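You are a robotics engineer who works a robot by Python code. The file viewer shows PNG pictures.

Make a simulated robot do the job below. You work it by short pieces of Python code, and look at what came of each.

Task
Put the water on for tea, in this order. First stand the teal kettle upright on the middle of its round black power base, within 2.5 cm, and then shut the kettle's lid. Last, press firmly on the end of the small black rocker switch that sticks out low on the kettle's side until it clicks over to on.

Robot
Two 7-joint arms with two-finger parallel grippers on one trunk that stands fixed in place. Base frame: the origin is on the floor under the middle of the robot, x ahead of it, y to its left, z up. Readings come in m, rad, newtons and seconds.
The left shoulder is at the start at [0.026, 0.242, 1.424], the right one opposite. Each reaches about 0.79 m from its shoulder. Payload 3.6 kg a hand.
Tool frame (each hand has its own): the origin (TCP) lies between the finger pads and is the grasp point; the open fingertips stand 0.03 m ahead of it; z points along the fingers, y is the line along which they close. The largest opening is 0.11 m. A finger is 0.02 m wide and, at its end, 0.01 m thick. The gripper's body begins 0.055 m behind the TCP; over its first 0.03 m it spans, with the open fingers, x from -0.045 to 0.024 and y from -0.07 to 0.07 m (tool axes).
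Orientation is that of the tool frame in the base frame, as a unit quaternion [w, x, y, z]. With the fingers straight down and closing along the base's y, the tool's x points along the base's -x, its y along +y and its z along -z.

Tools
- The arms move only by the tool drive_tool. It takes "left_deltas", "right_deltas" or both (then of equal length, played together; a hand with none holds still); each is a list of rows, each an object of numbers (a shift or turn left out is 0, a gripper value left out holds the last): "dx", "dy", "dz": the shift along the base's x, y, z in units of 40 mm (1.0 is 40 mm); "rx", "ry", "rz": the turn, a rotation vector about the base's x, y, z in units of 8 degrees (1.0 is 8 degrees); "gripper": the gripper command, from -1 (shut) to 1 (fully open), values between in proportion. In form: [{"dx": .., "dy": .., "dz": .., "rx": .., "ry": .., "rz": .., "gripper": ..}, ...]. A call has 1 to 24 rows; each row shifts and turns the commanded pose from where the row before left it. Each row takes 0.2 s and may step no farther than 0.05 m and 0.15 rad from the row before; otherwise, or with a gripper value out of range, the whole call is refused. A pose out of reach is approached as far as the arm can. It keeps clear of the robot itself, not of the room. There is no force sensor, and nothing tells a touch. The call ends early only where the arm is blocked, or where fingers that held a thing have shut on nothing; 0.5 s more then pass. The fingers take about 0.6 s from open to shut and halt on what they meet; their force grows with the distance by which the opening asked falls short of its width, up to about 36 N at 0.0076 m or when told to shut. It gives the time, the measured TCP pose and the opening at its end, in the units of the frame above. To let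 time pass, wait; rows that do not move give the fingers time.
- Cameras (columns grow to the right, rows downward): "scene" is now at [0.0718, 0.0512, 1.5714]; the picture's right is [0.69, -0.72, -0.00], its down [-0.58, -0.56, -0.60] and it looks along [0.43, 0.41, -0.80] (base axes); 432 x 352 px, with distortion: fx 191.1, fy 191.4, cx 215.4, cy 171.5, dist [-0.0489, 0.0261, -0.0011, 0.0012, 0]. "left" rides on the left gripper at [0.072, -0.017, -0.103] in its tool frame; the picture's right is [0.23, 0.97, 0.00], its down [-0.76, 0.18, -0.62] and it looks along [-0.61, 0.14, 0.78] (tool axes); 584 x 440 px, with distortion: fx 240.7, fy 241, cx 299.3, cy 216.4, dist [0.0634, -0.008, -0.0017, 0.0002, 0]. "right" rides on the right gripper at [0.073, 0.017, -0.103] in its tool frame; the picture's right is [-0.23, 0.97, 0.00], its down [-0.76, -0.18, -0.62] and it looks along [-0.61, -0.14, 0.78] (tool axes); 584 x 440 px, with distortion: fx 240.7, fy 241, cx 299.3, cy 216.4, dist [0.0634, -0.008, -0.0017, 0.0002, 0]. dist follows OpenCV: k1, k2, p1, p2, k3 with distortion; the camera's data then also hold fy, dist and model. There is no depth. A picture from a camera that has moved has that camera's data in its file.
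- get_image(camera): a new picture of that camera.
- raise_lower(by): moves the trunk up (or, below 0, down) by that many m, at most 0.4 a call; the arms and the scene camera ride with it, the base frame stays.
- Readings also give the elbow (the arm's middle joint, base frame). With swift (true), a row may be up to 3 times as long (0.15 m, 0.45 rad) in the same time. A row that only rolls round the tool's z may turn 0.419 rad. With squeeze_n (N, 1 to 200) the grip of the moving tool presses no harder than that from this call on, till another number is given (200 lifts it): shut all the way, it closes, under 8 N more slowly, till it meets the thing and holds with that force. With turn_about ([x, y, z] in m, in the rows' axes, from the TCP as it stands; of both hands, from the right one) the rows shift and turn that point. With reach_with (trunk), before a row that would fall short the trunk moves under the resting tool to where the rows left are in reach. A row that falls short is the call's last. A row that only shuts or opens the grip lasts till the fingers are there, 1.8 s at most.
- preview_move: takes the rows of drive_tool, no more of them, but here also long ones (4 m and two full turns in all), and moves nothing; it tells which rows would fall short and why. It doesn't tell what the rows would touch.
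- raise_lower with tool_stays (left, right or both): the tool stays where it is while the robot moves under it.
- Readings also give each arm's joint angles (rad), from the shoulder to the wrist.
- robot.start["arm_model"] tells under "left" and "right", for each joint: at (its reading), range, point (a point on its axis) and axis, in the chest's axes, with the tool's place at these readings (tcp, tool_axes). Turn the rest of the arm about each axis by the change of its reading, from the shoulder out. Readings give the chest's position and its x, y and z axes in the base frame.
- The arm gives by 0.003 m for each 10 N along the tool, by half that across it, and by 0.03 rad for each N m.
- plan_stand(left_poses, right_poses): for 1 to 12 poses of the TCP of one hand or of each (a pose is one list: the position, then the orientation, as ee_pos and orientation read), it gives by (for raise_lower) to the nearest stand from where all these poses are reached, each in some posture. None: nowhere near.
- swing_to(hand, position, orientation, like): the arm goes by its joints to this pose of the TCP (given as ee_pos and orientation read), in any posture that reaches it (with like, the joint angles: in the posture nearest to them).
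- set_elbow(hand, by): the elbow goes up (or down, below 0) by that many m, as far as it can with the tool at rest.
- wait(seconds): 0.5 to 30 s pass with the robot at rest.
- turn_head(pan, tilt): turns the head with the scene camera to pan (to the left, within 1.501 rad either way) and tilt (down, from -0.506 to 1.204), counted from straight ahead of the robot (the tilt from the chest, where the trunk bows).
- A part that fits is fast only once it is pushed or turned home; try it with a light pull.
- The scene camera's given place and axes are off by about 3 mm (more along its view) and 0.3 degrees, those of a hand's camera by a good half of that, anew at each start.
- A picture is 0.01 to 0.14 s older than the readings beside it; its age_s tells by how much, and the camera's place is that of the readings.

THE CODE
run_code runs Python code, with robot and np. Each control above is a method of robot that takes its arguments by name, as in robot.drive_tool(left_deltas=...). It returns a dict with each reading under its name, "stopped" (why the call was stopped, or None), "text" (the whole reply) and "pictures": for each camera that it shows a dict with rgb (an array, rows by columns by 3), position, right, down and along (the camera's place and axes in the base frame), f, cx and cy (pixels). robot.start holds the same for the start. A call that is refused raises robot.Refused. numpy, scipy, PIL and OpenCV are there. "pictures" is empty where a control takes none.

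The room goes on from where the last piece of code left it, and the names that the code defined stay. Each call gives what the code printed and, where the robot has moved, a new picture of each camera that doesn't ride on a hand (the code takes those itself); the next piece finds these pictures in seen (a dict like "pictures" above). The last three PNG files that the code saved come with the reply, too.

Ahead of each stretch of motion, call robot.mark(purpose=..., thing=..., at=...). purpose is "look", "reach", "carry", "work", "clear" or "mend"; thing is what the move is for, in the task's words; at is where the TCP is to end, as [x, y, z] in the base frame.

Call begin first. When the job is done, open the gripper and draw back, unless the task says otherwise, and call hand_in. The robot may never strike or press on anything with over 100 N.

Request:
begin()

```text
The code runs in /workdir/runs/start0.
clock: 0.0
left_ee_pos: [0.2804, 0.3845, 1.0227]
left_orientation: [-0.001, -0.001, 1.0, 0.0]
left_grip_width: 0.1098
left_joint angles: [-0.017, 0.007, 0.499, 2.058, 1.216, -2.749, 0.705]
left_elbow: [0.0389, 0.258, 1.1113]
right_ee_pos: [0.2838, 0.0144, 1.0593]
right_orientation: [0.0, 0.001, 1.0, -0.001]
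right_grip_width: 0.1102
right_joint angles: [0.766, 0.175, -1.344, 1.873, 1.623, -2.286, 2.334]
right_elbow: [0.2438, -0.2709, 1.2018]
trunk travel left (down, up): [-0.538, 0.226]
chest position: [0.007, 0.0017, 1.4241]
chest axes: [[0.9998, 0.0, -0.0178], [0.0, 1.0, -0.0001], [0.0178, 0.0001, 0.9998]]
head pan, tilt: [0.764, 0.934]
at 0 s; pictures: scene
```

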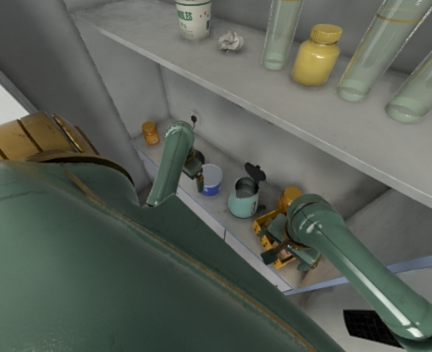

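```python
from PIL import Image
import cv2, json
print(robot.start.keys())
print(robot.start['arm_model'])
def save(p,name,s=2,crop=None):
    im=p['rgb']
    if crop: im=im[crop[1]:crop[3],crop[0]:crop[2]]
    Image.fromarray(np.asarray(im,dtype=np.uint8)).resize((int(im.shape[1]*s),int(im.shape[0]*s)),Image.BICUBIC).save(name)
P={}
for c in ['scene','left','right']:
    r=robot.get_image(camera=c)
    p=r['pictures'][c]; P[c+'0']=p
    print(c,{k:v for k,v in p.items() if k!='rgb'})
    save(p,c+'0.png',3 if c=='scene' else 2)
print(r['text'])
```

```text
dict_keys(['stopped', 'text', 'clock', 'left_ee_pos', 'left_orientation', 'left_grip_width', 'left_joint angles', 'left_elbow', 'right_ee_pos', 'right_orientation', 'right_grip_width', 'right_joint angles', 'right_elbow', 'trunk travel left (down, up)', 'chest position', 'chest axes', 'head pan, tilt', 'pictures', 'arm_model'])
{'left': {'at': [-0.01798, 0.00611, 0.49916, 2.05722, 1.21737, -2.74889, 0.70476], 'range': [[-1.15192, 2.96706], [-0.40143, 2.56563], [-2.56563, 2.56563], [0.03491, 2.51327], [-2.86234, 2.86234], [-2.86234, 2.86234], [-3.00197, 3.00197]], 'point': [[0.0196, 0.1735, 0.0003], [0.0196, 0.2416, 0.0003], [0.0179, 0.2421, -0.0933], [0.0397, 0.2575, -0.312], [0.1235, 0.3029, -0.2959], [0.2771, 0.3852, -0.2066], [0.278, 0.3852, -0.2616]], 'axis': [[0.0, -1.0, -0.0001], [0.9998, 0.0, -0.0178], [0.0178, -0.0063, 0.9998], [0.4785, -0.878, -0.014], [-0.7844, -0.4202, -0.4562], [-0.5695, -0.6596, 0.4904], [-0.0174, 0.0001, 0.9999]], 'slides': [False, False, False, False, False, False, False], 'tcp': [0.2804, 0.3851, -0.3966], 'tool_axes': [[-0.9999, -0.0001, -0.0174], [-0.0001, 1.0, -0.0001], [0.0174, -0.0001, -0.9999]]}, 'right': {'at': [0.76568, 0.17453, -1.34425, 1.87256, 1.62316, -2.28621, 2.33281], 'range':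 [[-1.15192, 2.96706], [-0.40143, 2.56563], [-2.56563, 2.56563], [0.03491, 2.51327], [-2.86234, 2.86234], [-2.86234, 2.86234], [-3.00197, 3.00197]], 'point': [[0.0196, -0.1738, 0.0002], [0.0196, -0.2419, 0.0002], [0.0835, -0.2581, -0.0662], [0.2408, -0.268, -0.2202], [0.2681, -0.1753, -0.2173], [0.2805, 0.0142, -0.1696], [0.2816, 0.0142, -0.2246]], 'axis': [[0.0, -1.0, -0.0001], [-0.7207, 0.0001, -0.6932], [0.6827, -0.1735, -0.7098], [0.6753, -0.2213, 0.7036], [0.0637, 0.9679, 0.2433], [0.6367, 0.5974, -0.4875], [0.0197, 0.0004, -0.9998]], 'slides': [False, False, False, False, False, False, False], 'tcp': [0.2843, 0.0143, -0.3596], 'tool_axes': [[-0.9998, 0.0008, -0.0197], [0.0008, 1.0, 0.0004], [0.0197, 0.0004, -0.9998]]}}
scene {'position': array([0.0718, 0.0512, 1.5714]), 'right': array([ 6.917e-01, -7.222e-01, -1.000e-04]), 'down': array([-0.5805, -0.5558, -0.5951]), 'along': array([ 0.4297,  0.4116, -0.8037]), 'f': 191.1, 'cx': 215.4, 'cy': 171.5, 'fy': 191.4, 'dist': array([-0.0489,  0.0261, -0.0011,  0.0012,  0.    ]), 'model': 'radial', 'age_s': 0.025}
left {'position': array([0.2076, 0.3679, 1.1255]), 'right': array([-2.268e-01,  9.739e-01, -7.000e-04]), 'down': array([0.7624, 0.178 , 0.6221]), 'along': array([ 0.6061,  0.1406, -0.7829]), 'f': 240.7, 'cx': 299.3, 'cy': 216.4, 'fy': 241.0, 'dist': array([ 0.0634, -0.008 , -0.0017,  0.0002,  0.    ]), 'model': 'radial', 'age_s': 0.026}
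right {'position': array([0.2133, 0.0312, 1.1616]), 'right': array([0.2292, 0.9734, 0.0011]), 'down': array([ 0.7608, -0.1798,  0.6236]), 'along': array([ 0.6072, -0.1421, -0.7817]), 'f': 240.7, 'cx': 299.3, 'cy': 216.4, 'fy': 241.0, 'dist': array([ 0.0634, -0.008 , -0.0017,  0.0002,  0.    ]), 'model': 'radial', 'age_s': 0.019}
taken
at 0 s; pictures: scene0.png, left0.png, right0.png
```

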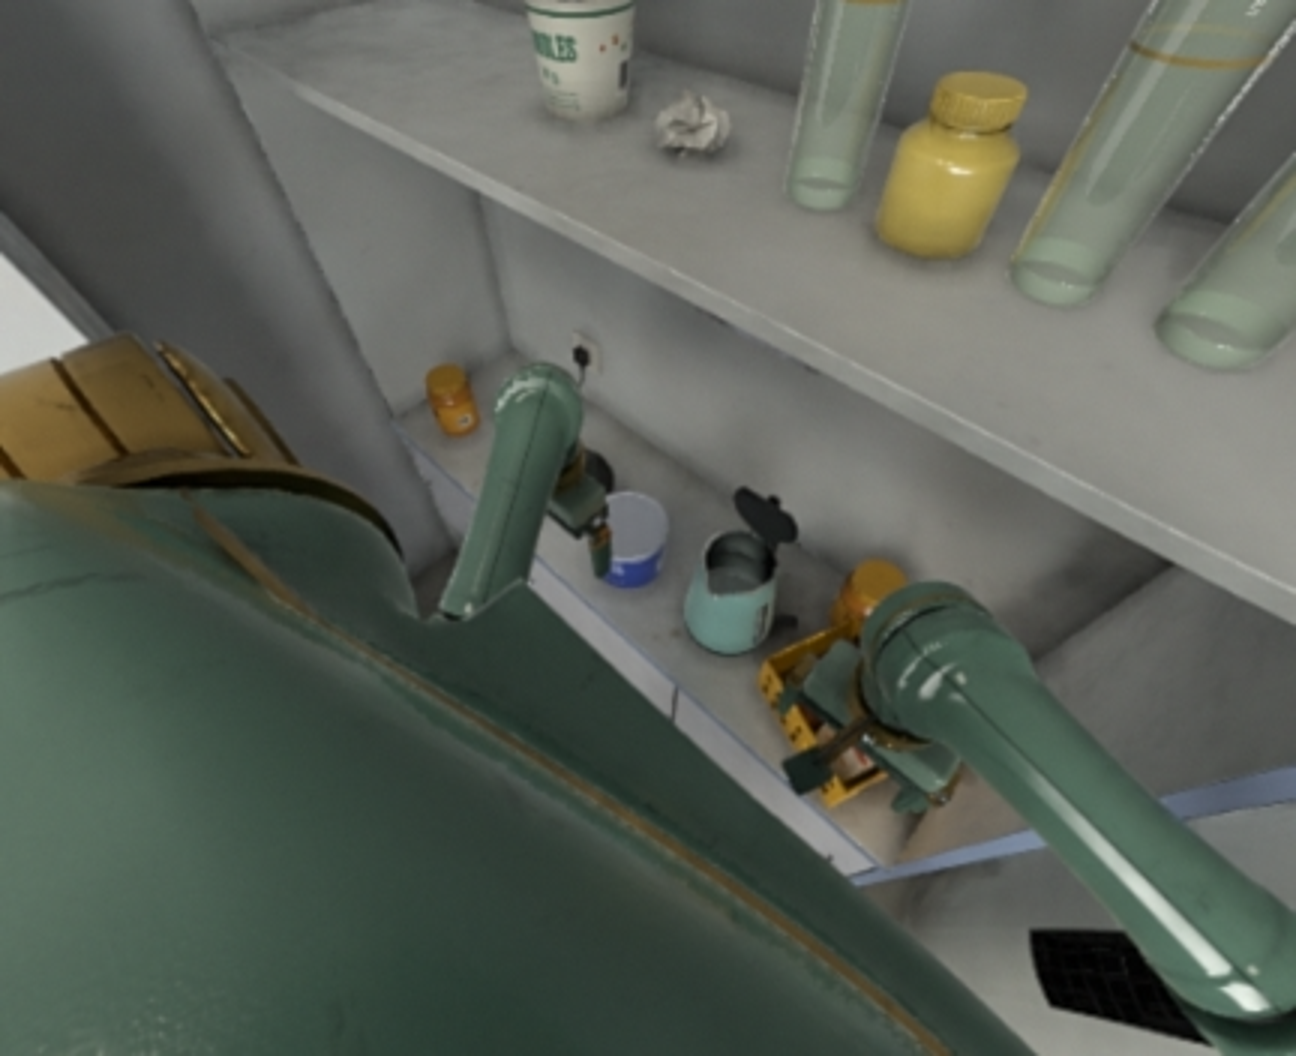

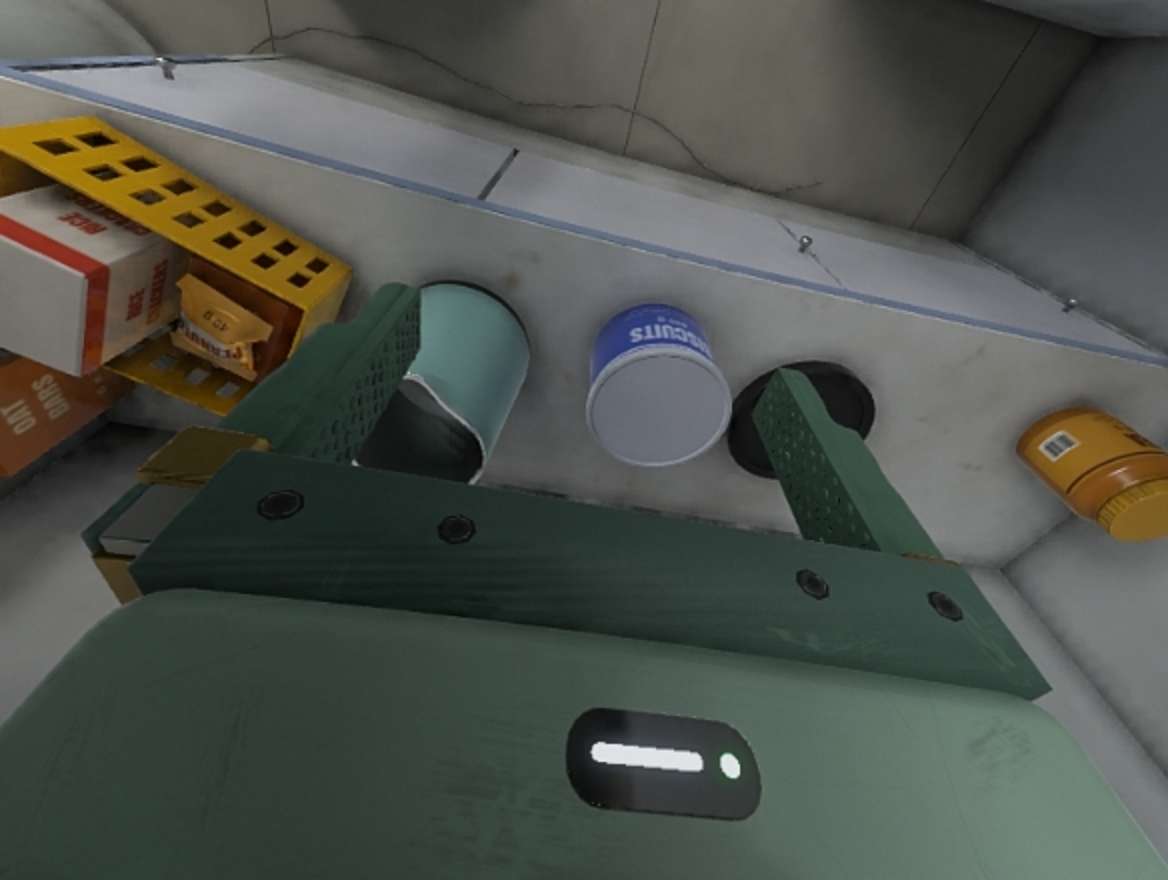

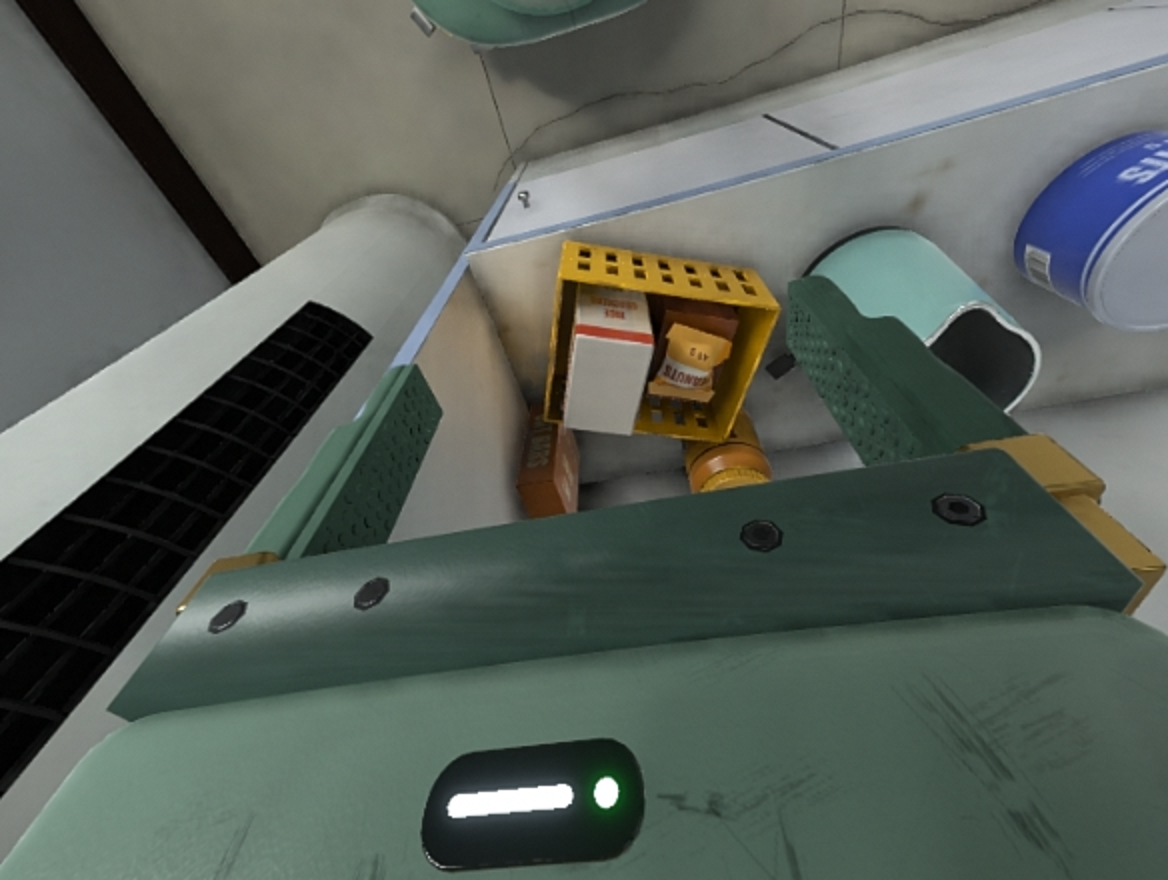

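```python
def avg(c,n=8):
    ps=[robot.get_image(camera=c)['pictures'][c] for i in range(n)]
    p=dict(ps[-1]); p['rgb']=np.mean([q['rgb'].astype(float) for q in ps],0).round().astype(np.uint8); return p
def ray(p,uv):
    K=np.array([[p['f'],0,p['cx']],[0,p['fy'],p['cy']],[0,0,1]])
    x,y=cv2.undistortPointsIter(np.array([[uv]],float),K,np.array(p['dist']),None,None,(3,100,1e-9))[0,0]
    d=x*p['right']+y*p['down']+p['along']; return np.array(p['position']),d/np.linalg.norm(d)
def proj(p,X):
    X=np.atleast_2d(X).astype(float)-p['position']
    c=np.stack([X@p['right'],X@p['down'],X@p['along']],1)
    K=np.array([[p['f'],0,p['cx']],[0,p['fy'],p['cy']],[0,0,1]])
    return cv2.projectPoints(c,np.zeros(3),np.zeros(3),K,np.array(p['dist']))[0][:,0]
def tri(*obs):
    A=np.zeros((3,3));b=np.zeros(3);R=[]
    for p,uv in obs:
        o,d=ray(p,uv);M=np.eye(3)-np.outer(d,d);A+=M;b+=M@o;R.append((o,M))
    X=np.linalg.solve(A,b);return X,[np.linalg.norm(M@(X-o)) for o,M in R]
def onz(p,uv,z):
    o,d=ray(p,uv);return o+d*(z-o[2])/d[2]
def zoom(p,name,crop,s,gam=1.0,step=10,pts=None):
    im=p['rgb'][crop[1]:crop[3],crop[0]:crop[2]]
    im=(255*(im/255.)**gam).astype(np.uint8)
    im=cv2.resize(im,None,fx=s,fy=s,interpolation=cv2.INTER_CUBIC)
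    for u in range(-(-crop[0]//step)*step,crop[2],step):
        x=int((u-crop[0]+.5)*s);cv2.line(im,(x,0),(x,8),(255,255,0),1);cv2.putText(im,str(u),(x-12,20),0,.4,(255,255,0),1)
    for v in range(-(-crop[1]//step)*step,crop[3],step):
        y=int((v-crop[1]+.5)*s);cv2.line(im,(0,y),(8,y),(255,255,0),1);cv2.putText(im,str(v),(10,y+4),0,.4,(255,255,0),1)
    if pts is not None:
        for u,v in proj(p,pts):
            if abs(u)<5000 and abs(v)<5000: cv2.circle(im,(int((u-crop[0]+.5)*s),int((v-crop[1]+.5)*s)),1,(255,0,0),-1)
    Image.fromarray(im).save(name)
np.set_printoptions(precision=4,suppress=True)
for c in ['scene','left','right']: P[c+'0']=avg(c)
zoom(P['scene0'],'a.png',(180,135,300,235),10,.65)
zoom(P['left0'],'b.png',(160,110,460,270),4,.7,20)
zoom(P['right0'],'c.png',(340,60,584,260),5,.7,20)
```

```text
at 0 s; pictures: a.png, b.png, c.png
```

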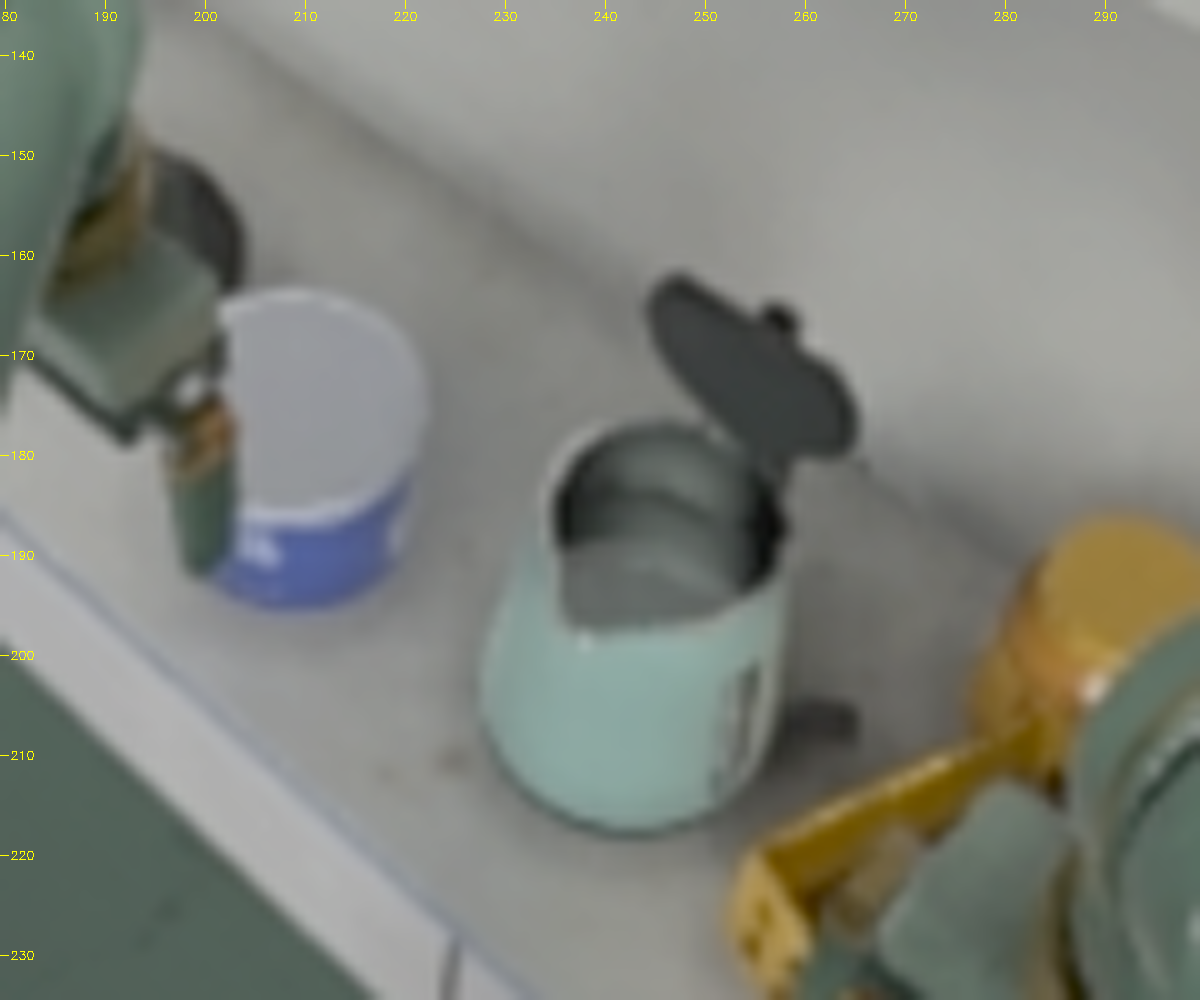

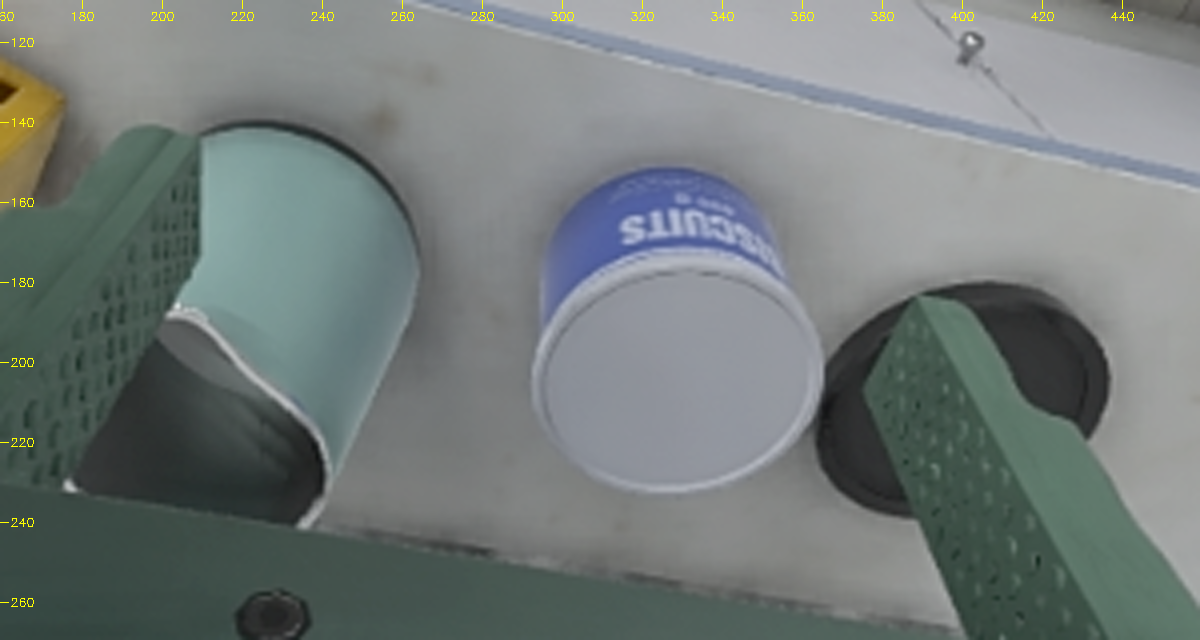

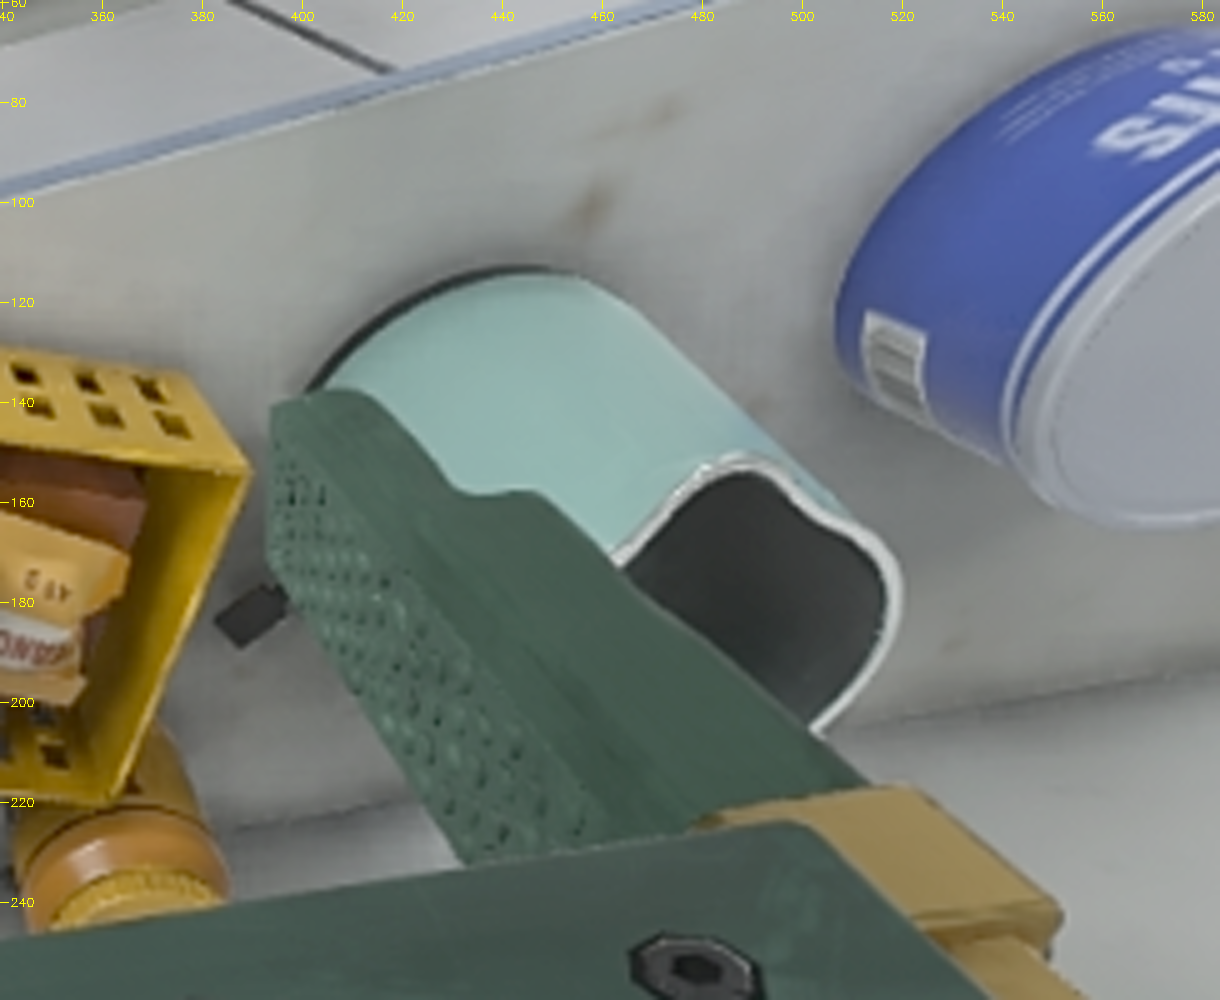

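```python
S,L,R=P['scene0'],P['left0'],P['right0']
print('stain',tri((S,(224.7,210.7)),(L,(255.3,139.5)),(R,(458,101))))
print('door gap',tri((S,(225.2,228)),(L,(240.5,99)),(R,(417.5,74))))
print('spout',tri((S,(237,198)),(L,(205,187)),(R,(488,151))))
print('switch',tri((S,(265,207)),(R,(385,186))))
print('basket corner',tri((S,(255,220)),(L,(176,134.5)),(R,(389.5,153))))
zoom(P['scene0'],'a.png',(0,0,432,352),3,.7,20)
```

```text
stain (array([0.4232, 0.3205, 0.6121]), [np.float64(0.005289941866197479), np.float64(0.0025100016472561384), np.float64(0.0027989676656302743)])
door gap (array([0.3749, 0.2699, 0.5291]), [np.float64(0.008804691429460656), np.float64(0.0035528037906290616), np.float64(0.005506813745545233)])
spout (array([0.4358, 0.271 , 0.8052]), [np.float64(0.005306364031356604), np.float64(0.0027216960001842324), np.float64(0.0031074117481159707)])
switch (array([0.6128, 0.1811, 0.584 ]), [np.float64(0.0008289390909317667), np.float64(0.0008289390909317607)])
basket corner (array([0.4623, 0.1685, 0.6563]), [np.float64(0.01619380712957622), np.float64(0.030051834217988557), np.float64(0.014462883393910556)])
at 0 s; pictures: a.png
```

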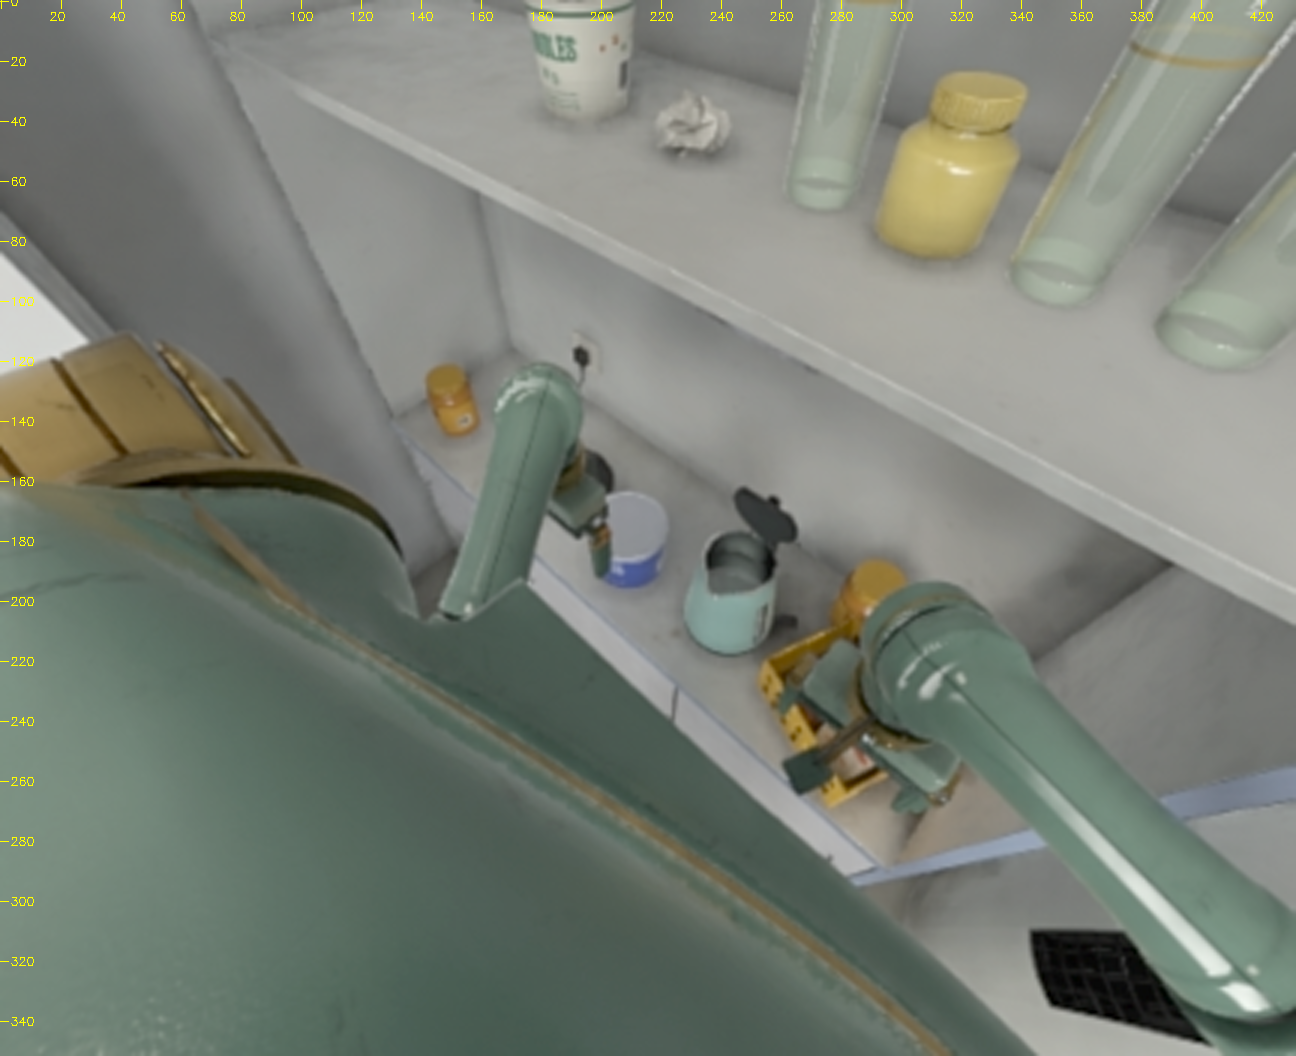

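```python
zc=0.612
def onx(p,uv,x):
    o,d=ray(p,uv);return o+d*(x-o[0])/d[0]
def ony(p,uv,y):
    o,d=ray(p,uv);return o+d*(y-o[1])/d[1]
for n,uv in dict(fl=(131.5,139),bl=(171,117),fr=(293,288),f1=(180,185),f2=(225,227),b1=(210,144),b2=(280,190)).items(): print(n,onz(S,uv,zc))
for n,uv in dict(f1=(265,111),f2=(458,156),bl=(501,284),b=(270,246)).items(): print('L',n,onz(L,uv,zc))
for n,uv in dict(f1=(340,99),f2=(483,60),fr=(235,127),b=(560,198),b2=(400,223)).items(): print('R',n,onz(R,uv,zc))
def ortho(p,z,name,xr=(0.25,0.8),yr=(-0.2,1.1),res=0.001):
    xs=np.arange(xr[1],xr[0],-res);ys=np.arange(yr[1],yr[0],-res)
    Y,X=np.meshgrid(ys,xs)
    uv=proj(p,np.stack([X.ravel(),Y.ravel(),np.full(X.size,z)],1)).reshape(*X.shape,2).astype(np.float32)
    im=cv2.remap(p['rgb'],uv[...,0],uv[...,1],cv2.INTER_CUBIC)
    im=(255*(im/255.)**.7).astype(np.uint8)
    st=0.1 if res>=0.001 else 0.02
    for x in np.arange(np.ceil(xr[0]/st)*st,xr[1],st):
        r=int((xr[1]-x)/res);cv2.putText(im,'%.2f'%x,(0,r),0,.4,(255,255,0),1)
        for y in np.arange(np.ceil(yr[0]/st)*st,yr[1],st):
            c=int((yr[1]-y)/res);cv2.circle(im,(c,r),1,(255,0,0),-1);cv2.putText(im,'%.2f'%y,(c-12,12),0,.4,(255,255,0),1)
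    Image.fromarray(im).save(name)
ortho(S,zc,'a.png');ortho(L,zc,'b.png');ortho(R,zc,'c.png')
```

```text
fl [0.3755 1.1825 0.612 ]
bl [0.7295 1.1718 0.612 ]
fr [ 0.362  -0.1388  0.612 ]
f1 [0.3669 0.6257 0.612 ]
f2 [0.3618 0.2606 0.612 ]
b1 [0.7312 0.7351 0.612 ]
b2 [0.7489 0.1762 0.612 ]
L f1 [0.3588 0.3322 0.612 ]
L f2 [0.3591 0.7643 0.612 ]
L bl [0.7334 1.1799 0.612 ]
L b [0.7362 0.3999 0.612 ]
R f1 [0.3565 0.085  0.612 ]
R f2 [0.3575 0.3492 0.612 ]
R fr [ 0.3595 -0.15    0.612 ]
R b [0.7386 0.6087 0.612 ]
R b2 [0.7332 0.2152 0.612 ]
at 0 s; pictures: a.png, b.png, c.png
```

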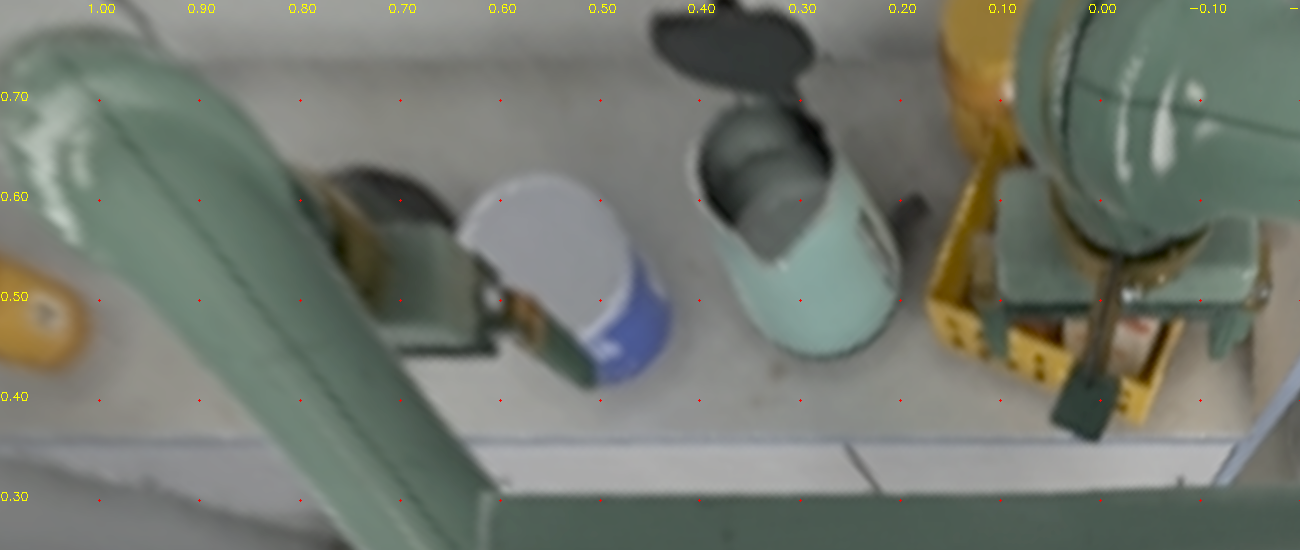

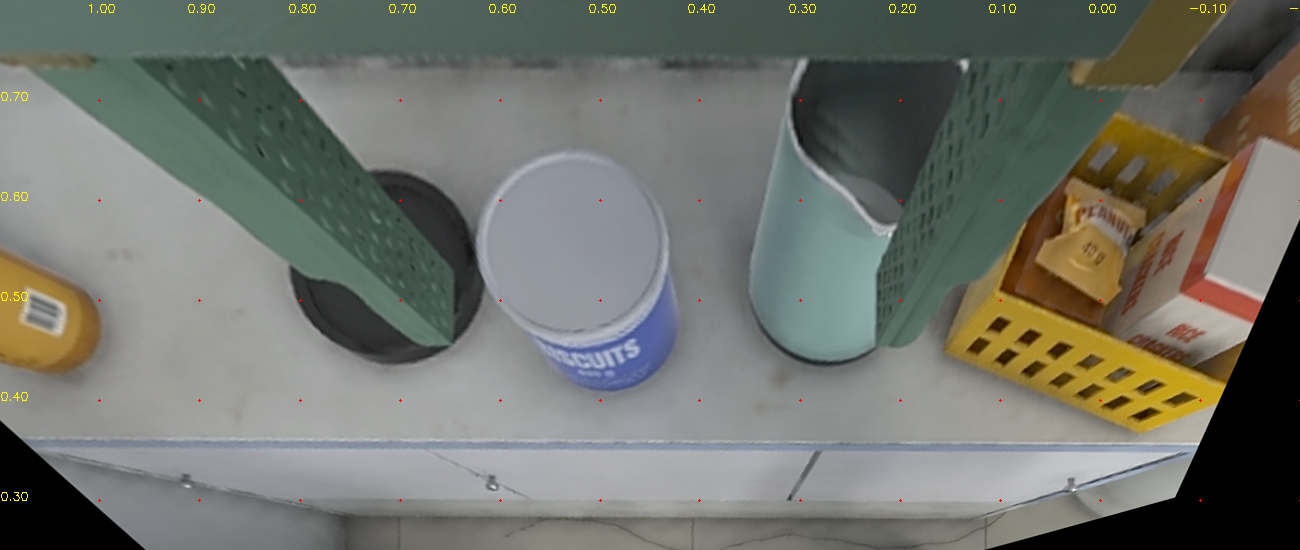

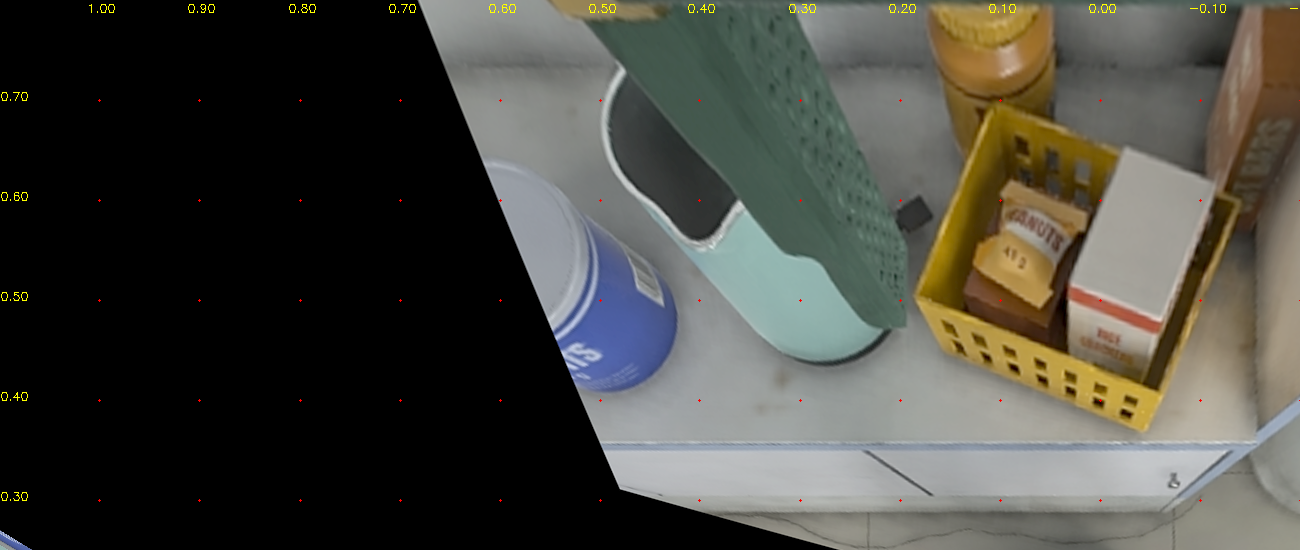

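```python
for uv in [(72,15),(98,29),(131.5,139),(110,90),(65,0),(160,67),(125,2)]: print(uv,ony(S,uv,1.178))
for x in [0.36,0.38,0.40,0.45]:
    print(x,[onx(S,uv,x) for uv in [(98,28),(200,78),(300,127),(431,198),(431,207)]])
print([onx(S,uv,0.733) for uv in [(220,21),(300,44),(400,72),(194,118)]])
zoom(S,'a.png',(40,0,200,120),7,.8,10)
zoom(S,'b.png',(222,155,278,222),16,.5,5)
def circ(c,r,z,n=48):
    a=np.linspace(0,2*np.pi,n,endpoint=False);return np.stack([c[0]+r*np.cos(a),c[1]+r*np.sin(a),np.full(n,z)],1)
kc=(0.515,0.275)
pts=np.vstack([circ(kc,.078,zc),circ(kc,.057,.80),[[x,.278,.79] for x in np.arange(.57,.64,.01)],[[.635,.278,z] for z in np.arange(.65,.79,.01)]])
zoom(S,'c.png',(222,155,278,222),16,.5,5,pts)
```

```text
(72, 15) [0.3735 1.178  1.3284]
(98, 29) [0.4526 1.178  1.2647]
(131.5, 139) [0.3742 1.178  0.6158]
(110, 90) [0.3827 1.178  0.9904]
(65, 0) [0.3754 1.178  1.3732]
(160, 67) [0.7333 1.178  0.9982]
(125, 2) [0.6236 1.178  1.3346]
0.36 [array([0.36 , 0.9  , 1.343]), array([0.36  , 0.3766, 1.3484]), array([0.36  , 0.1235, 1.3525]), array([ 0.36  , -0.0739,  1.3467]), array([ 0.36  , -0.0839,  1.3336])]
0.38 [array([0.38  , 0.9589, 1.3271]), array([0.38  , 0.3992, 1.3329]), array([0.38  , 0.1285, 1.3373]), array([ 0.38  , -0.0826,  1.3311]), array([ 0.38  , -0.0933,  1.3171])]
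0.4 [array([0.4   , 1.0178, 1.3113]), array([0.4   , 0.4218, 1.3174]), array([0.4   , 0.1335, 1.3221]), array([ 0.4   , -0.0913,  1.3155]), array([ 0.4   , -0.1026,  1.3007])]
0.45 [array([0.45  , 1.1651, 1.2716]), array([0.45  , 0.4783, 1.2787]), array([0.45  , 0.1461, 1.2841]), array([ 0.45  , -0.113 ,  1.2765]), array([ 0.45  , -0.1261,  1.2594])]
[array([0.733 , 0.6605, 1.3339]), array([0.733 , 0.3212, 1.3381]), array([0.733 , 0.0494, 1.3424]), array([0.733 , 0.8846, 0.7534])]
at 0 s; pictures: a.png, b.png, c.png
```

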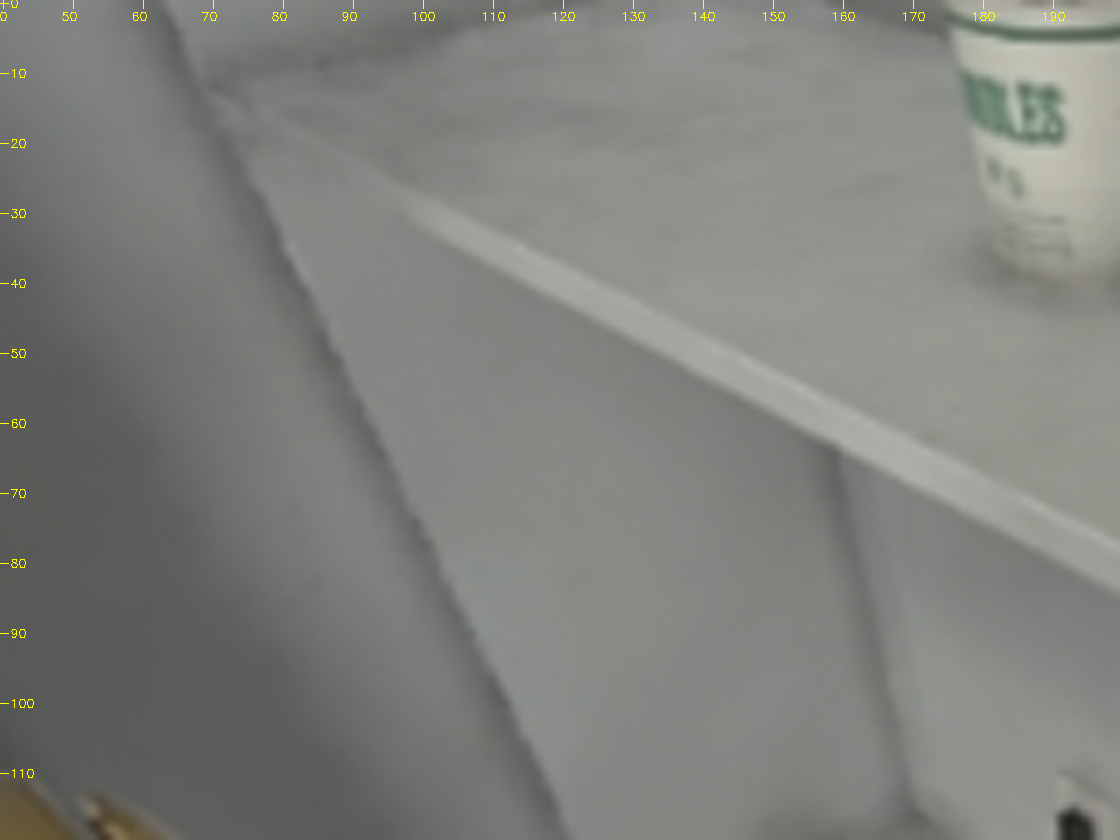

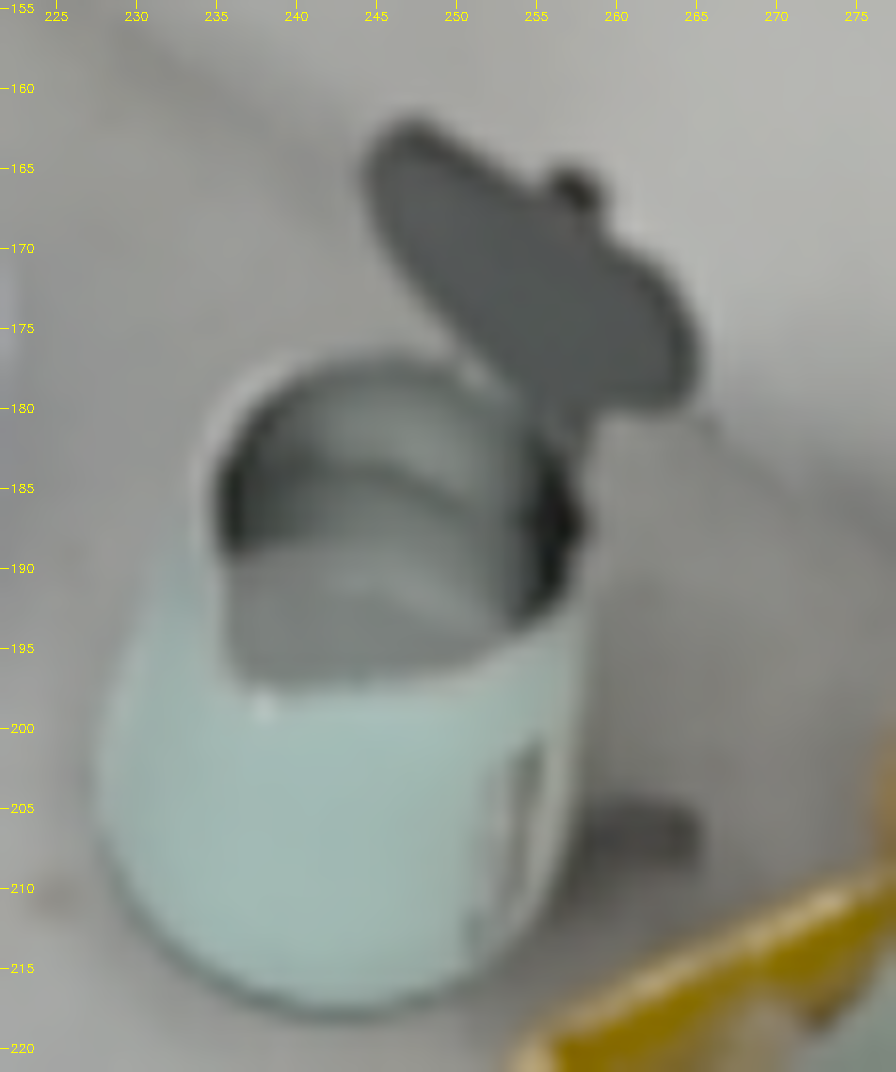

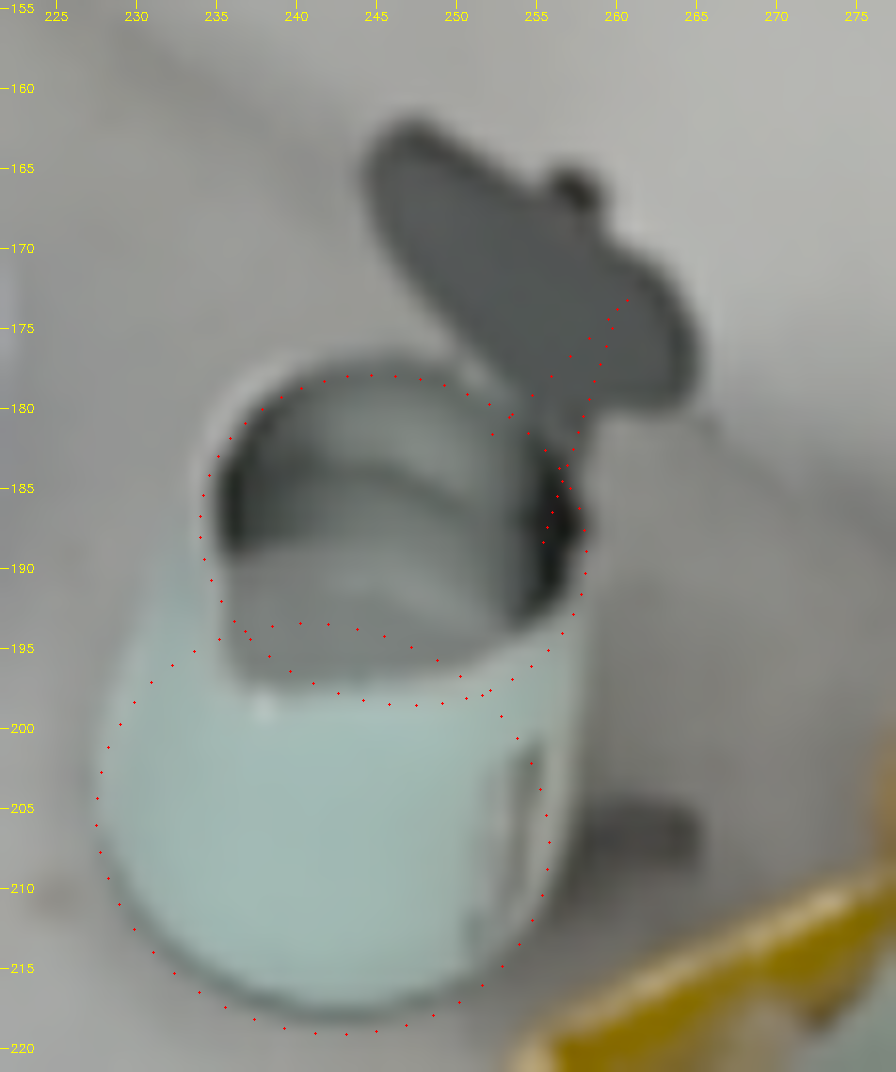

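```python
from scipy.spatial.transform import Rotation as Rot, Slerp
from scipy.optimize import least_squares
def q2R(q): return Rot.from_quat([q[1],q[2],q[3],q[0]]).as_matrix()
def R2q(M):
    q=Rot.from_matrix(M).as_quat();return [float(q[3]),float(q[0]),float(q[1]),float(q[2])]
def Rz(d): return Rot.from_euler('z',d,degrees=True).as_matrix()
def Ry(d): return Rot.from_euler('y',d,degrees=True).as_matrix()
def Rx(d): return Rot.from_euler('x',d,degrees=True).as_matrix()
Rd=np.diag([-1.,1,-1])
def pose(p,M): return [float(v) for v in p]+R2q(M)
print('lid',ony(S,(254.5,171.5),0.28),'knob',ony(S,(257.5,166),0.28))
for x in [0.4,0.45,0.5,0.55,0.58,0.6,0.62,0.65,0.7,0.75,0.8]:
    r=robot.plan_stand(left_poses=[pose([x,0.28,0.77],Rd)]);print(x,r['text'])
print(r)
r=robot.preview_move(left_deltas=[dict(dx=.35/.04,dy=-.1/.04,dz=-.25/.04)]);print(r)
am=robot.start['arm_model']['left'];pp=np.array(am['point']);print(np.linalg.norm(pp[3]-pp[1]),np.linalg.norm(pp[5]-pp[3]))
```

```text
lid [0.5677 0.28   0.8738] knob [0.5827 0.28   0.9004]
0.4 by: -0.2
0.45 by: -0.2
0.5 by: -0.3
0.55 by: -0.3
0.58 by: -0.4
0.6 by: -0.4
0.62 by: -0.5
0.65 by: -0.5
0.7 by: -0.5
0.75 by: -0.5
0.8 by: None
{'stopped': None, 'text': 'by: None', 'by': None, 'pictures': {}}
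{'stopped': None, 'text': 'left hand would fall short: row 1 (row 1: the arm is stretched; short by 0.167 m and 0.0 rad; the last pose is in reach with the trunk moved by -0.3 m; with reach_with the robot looks for a place from which the rows are in reach)', 'left hand would fall short': 'row 1 (row 1: the arm is stretched; short by 0.167 m and 0.0 rad; the last pose is in reach with the trunk moved by -0.3 m; with reach_with the robot looks for a place from which the rows are in reach)', 'pictures': {}}
0.3133498204882205 0.28943947553849664
at 0 s; pictures: scene
```

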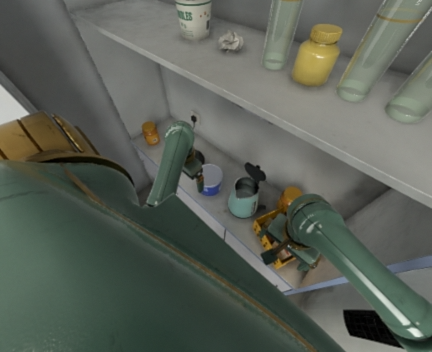

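```python
import re,time
p0=np.array(robot.start['left_ee_pos'])
def need(p):
    d=(np.array(p)-p0)/.04
    t=robot.preview_move(left_deltas=[dict(dx=d[0],dy=d[1],dz=d[2])])['text']
    m=re.search(r'trunk moved by (-?[\d.]+) m',t)
    if m: return float(m.group(1))
    return 0 if 'fall short' not in t else None
t0=time.time()
for z in [0.75,0.55]:
    print(z,[(round(float(x),2),need([x,0.245,z])) for x in np.arange(0.44,0.86,0.02)],time.time()-t0)
```

```text
0.75 [(0.44, -0.1), (0.46, -0.15), (0.48, -0.15), (0.5, -0.15), (0.52, -0.2), (0.54, -0.2), (0.56, -0.25), (0.58, -0.25), (0.6, -0.3), (0.62, -0.3), (0.64, -0.35), (0.66, -0.35), (0.68, -0.4), (0.7, -0.45), (0.72, -0.45), (0.74, -0.5), (0.76, -0.45), (0.78, -0.5), (0.8, None), (0.82, None), (0.84, None)] 8.151281595230103
0.55 [(0.44, -0.3), (0.46, -0.3), (0.48, -0.3), (0.5, -0.3), (0.52, -0.35), (0.54, -0.35), (0.56, -0.35), (0.58, -0.4), (0.6, -0.4), (0.62, -0.4), (0.64, -0.45), (0.66, -0.45), (0.68, -0.5), (0.7, -0.5), (0.72, -0.45), (0.74, -0.5), (0.76, -0.5), (0.78, None), (0.8, None), (0.82, None), (0.84, None)] 17.162646055221558
at 0 s; pictures: scene
```

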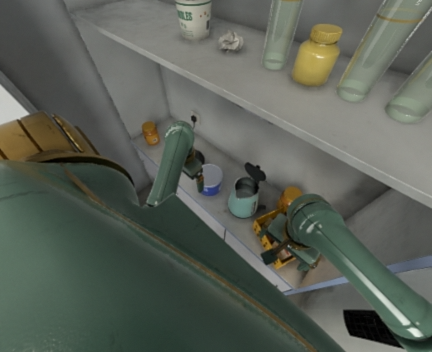

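```python
for uv in [(161,112),(175,100),(192,97),(215,104),(231,119)]: print('tower',onz(R,uv,0))
print('tin top',tri((S,(210,175)),(L,(328.5,203))))
print('jar top',tri((S,(291.5,193)),(R,(366,250))))
print('basket corner',tri((L,(150,155)),(R,(389.5,153)),(S,(255,220))))
print('crackers',tri((L,(43,138)),(R,(325.5,173))))
AM=robot.start['arm_model']
def fk(h,q,C=None):
    m=AM[h];Rm=np.eye(3);t=np.zeros(3);pts=[]
    for i in range(7):
        a=np.array(m['axis'][i]);a/=np.linalg.norm(a);p=np.array(m['point'][i]);pts.append(Rm@p+t)
        Ri=cv2.Rodrigues(a*(q[i]-m['at'][i]))[0]
        t=t+Rm@(p-Ri@p);Rm=Rm@Ri
    tcp=Rm@np.array(m['tcp'])+t;T=Rm@np.array(m['tool_axes']).T
    cp,cR=C
    return cp+cR@tcp,cR@T,np.array(pts)@cR.T+cp
def chest(r): return np.array(r['chest position']),np.array(r['chest axes']).T
C0=chest(robot.start)
print(fk('left',robot.start['left_joint angles'],C0))
def ik(h,p,M,q0,C,w=0.02):
    rg=np.array(AM[h]['range'])
    q0=np.clip(q0,rg[:,0]+.031,rg[:,1]-.031)
    def f(q):
        a,b,_=fk(h,q,C);return np.r_[(a-p)*5,cv2.Rodrigues(b@M.T)[0].ravel(),w*(q-q0)]
    s=least_squares(f,q0,bounds=(rg[:,0]+.03,rg[:,1]-.03),max_nfev=40)
    return s.x,np.linalg.norm(s.fun[:3])/5,np.linalg.norm(s.fun[3:6])
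ortho(R,0,'a.png',xr=(-0.3,0.9),yr=(-1.4,0.6),res=0.002)
```

```text
tower [ 0.3914 -0.6471  0.    ]
tower [ 0.3602 -0.5594  0.    ]
tower [ 0.3647 -0.4818  0.    ]
tower [ 0.411  -0.3979  0.    ]
tower [ 0.4848 -0.3552  0.    ]
tin top (array([0.5005, 0.5048, 0.6873]), [np.float64(0.005306802668394272), np.float64(0.005306802668394196)])
jar top (array([0.6926, 0.1011, 0.7305]), [np.float64(0.007403449560378433), np.float64(0.007403449560378461)])
basket corner (array([0.4474, 0.156 , 0.7212]), [np.float64(0.0007380430414514977), np.float64(0.0028344142139625898), np.float64(0.00339004571098107)])
crackers (array([0.4369, 0.0292, 0.7567]), [np.float64(0.0009052014283508504), np.float64(0.000905201428350848)])
(array([0.2806, 0.3873, 1.0231]), array([[-1.    , -0.0007,  0.0006],
       [-0.0007,  1.    ,  0.0022],
       [-0.0006,  0.0022, -1.    ]]), array([[0.0266, 0.1752, 1.424 ],
       [0.0266, 0.2433, 1.424 ],
       [0.0233, 0.2439, 1.3305],
       [0.0414, 0.2594, 1.1115],
       [0.1255, 0.3048, 1.1263],
       [0.2805, 0.387 , 1.2132],
       [0.2805, 0.3871, 1.1582]]))
at 0 s; pictures: a.png
```

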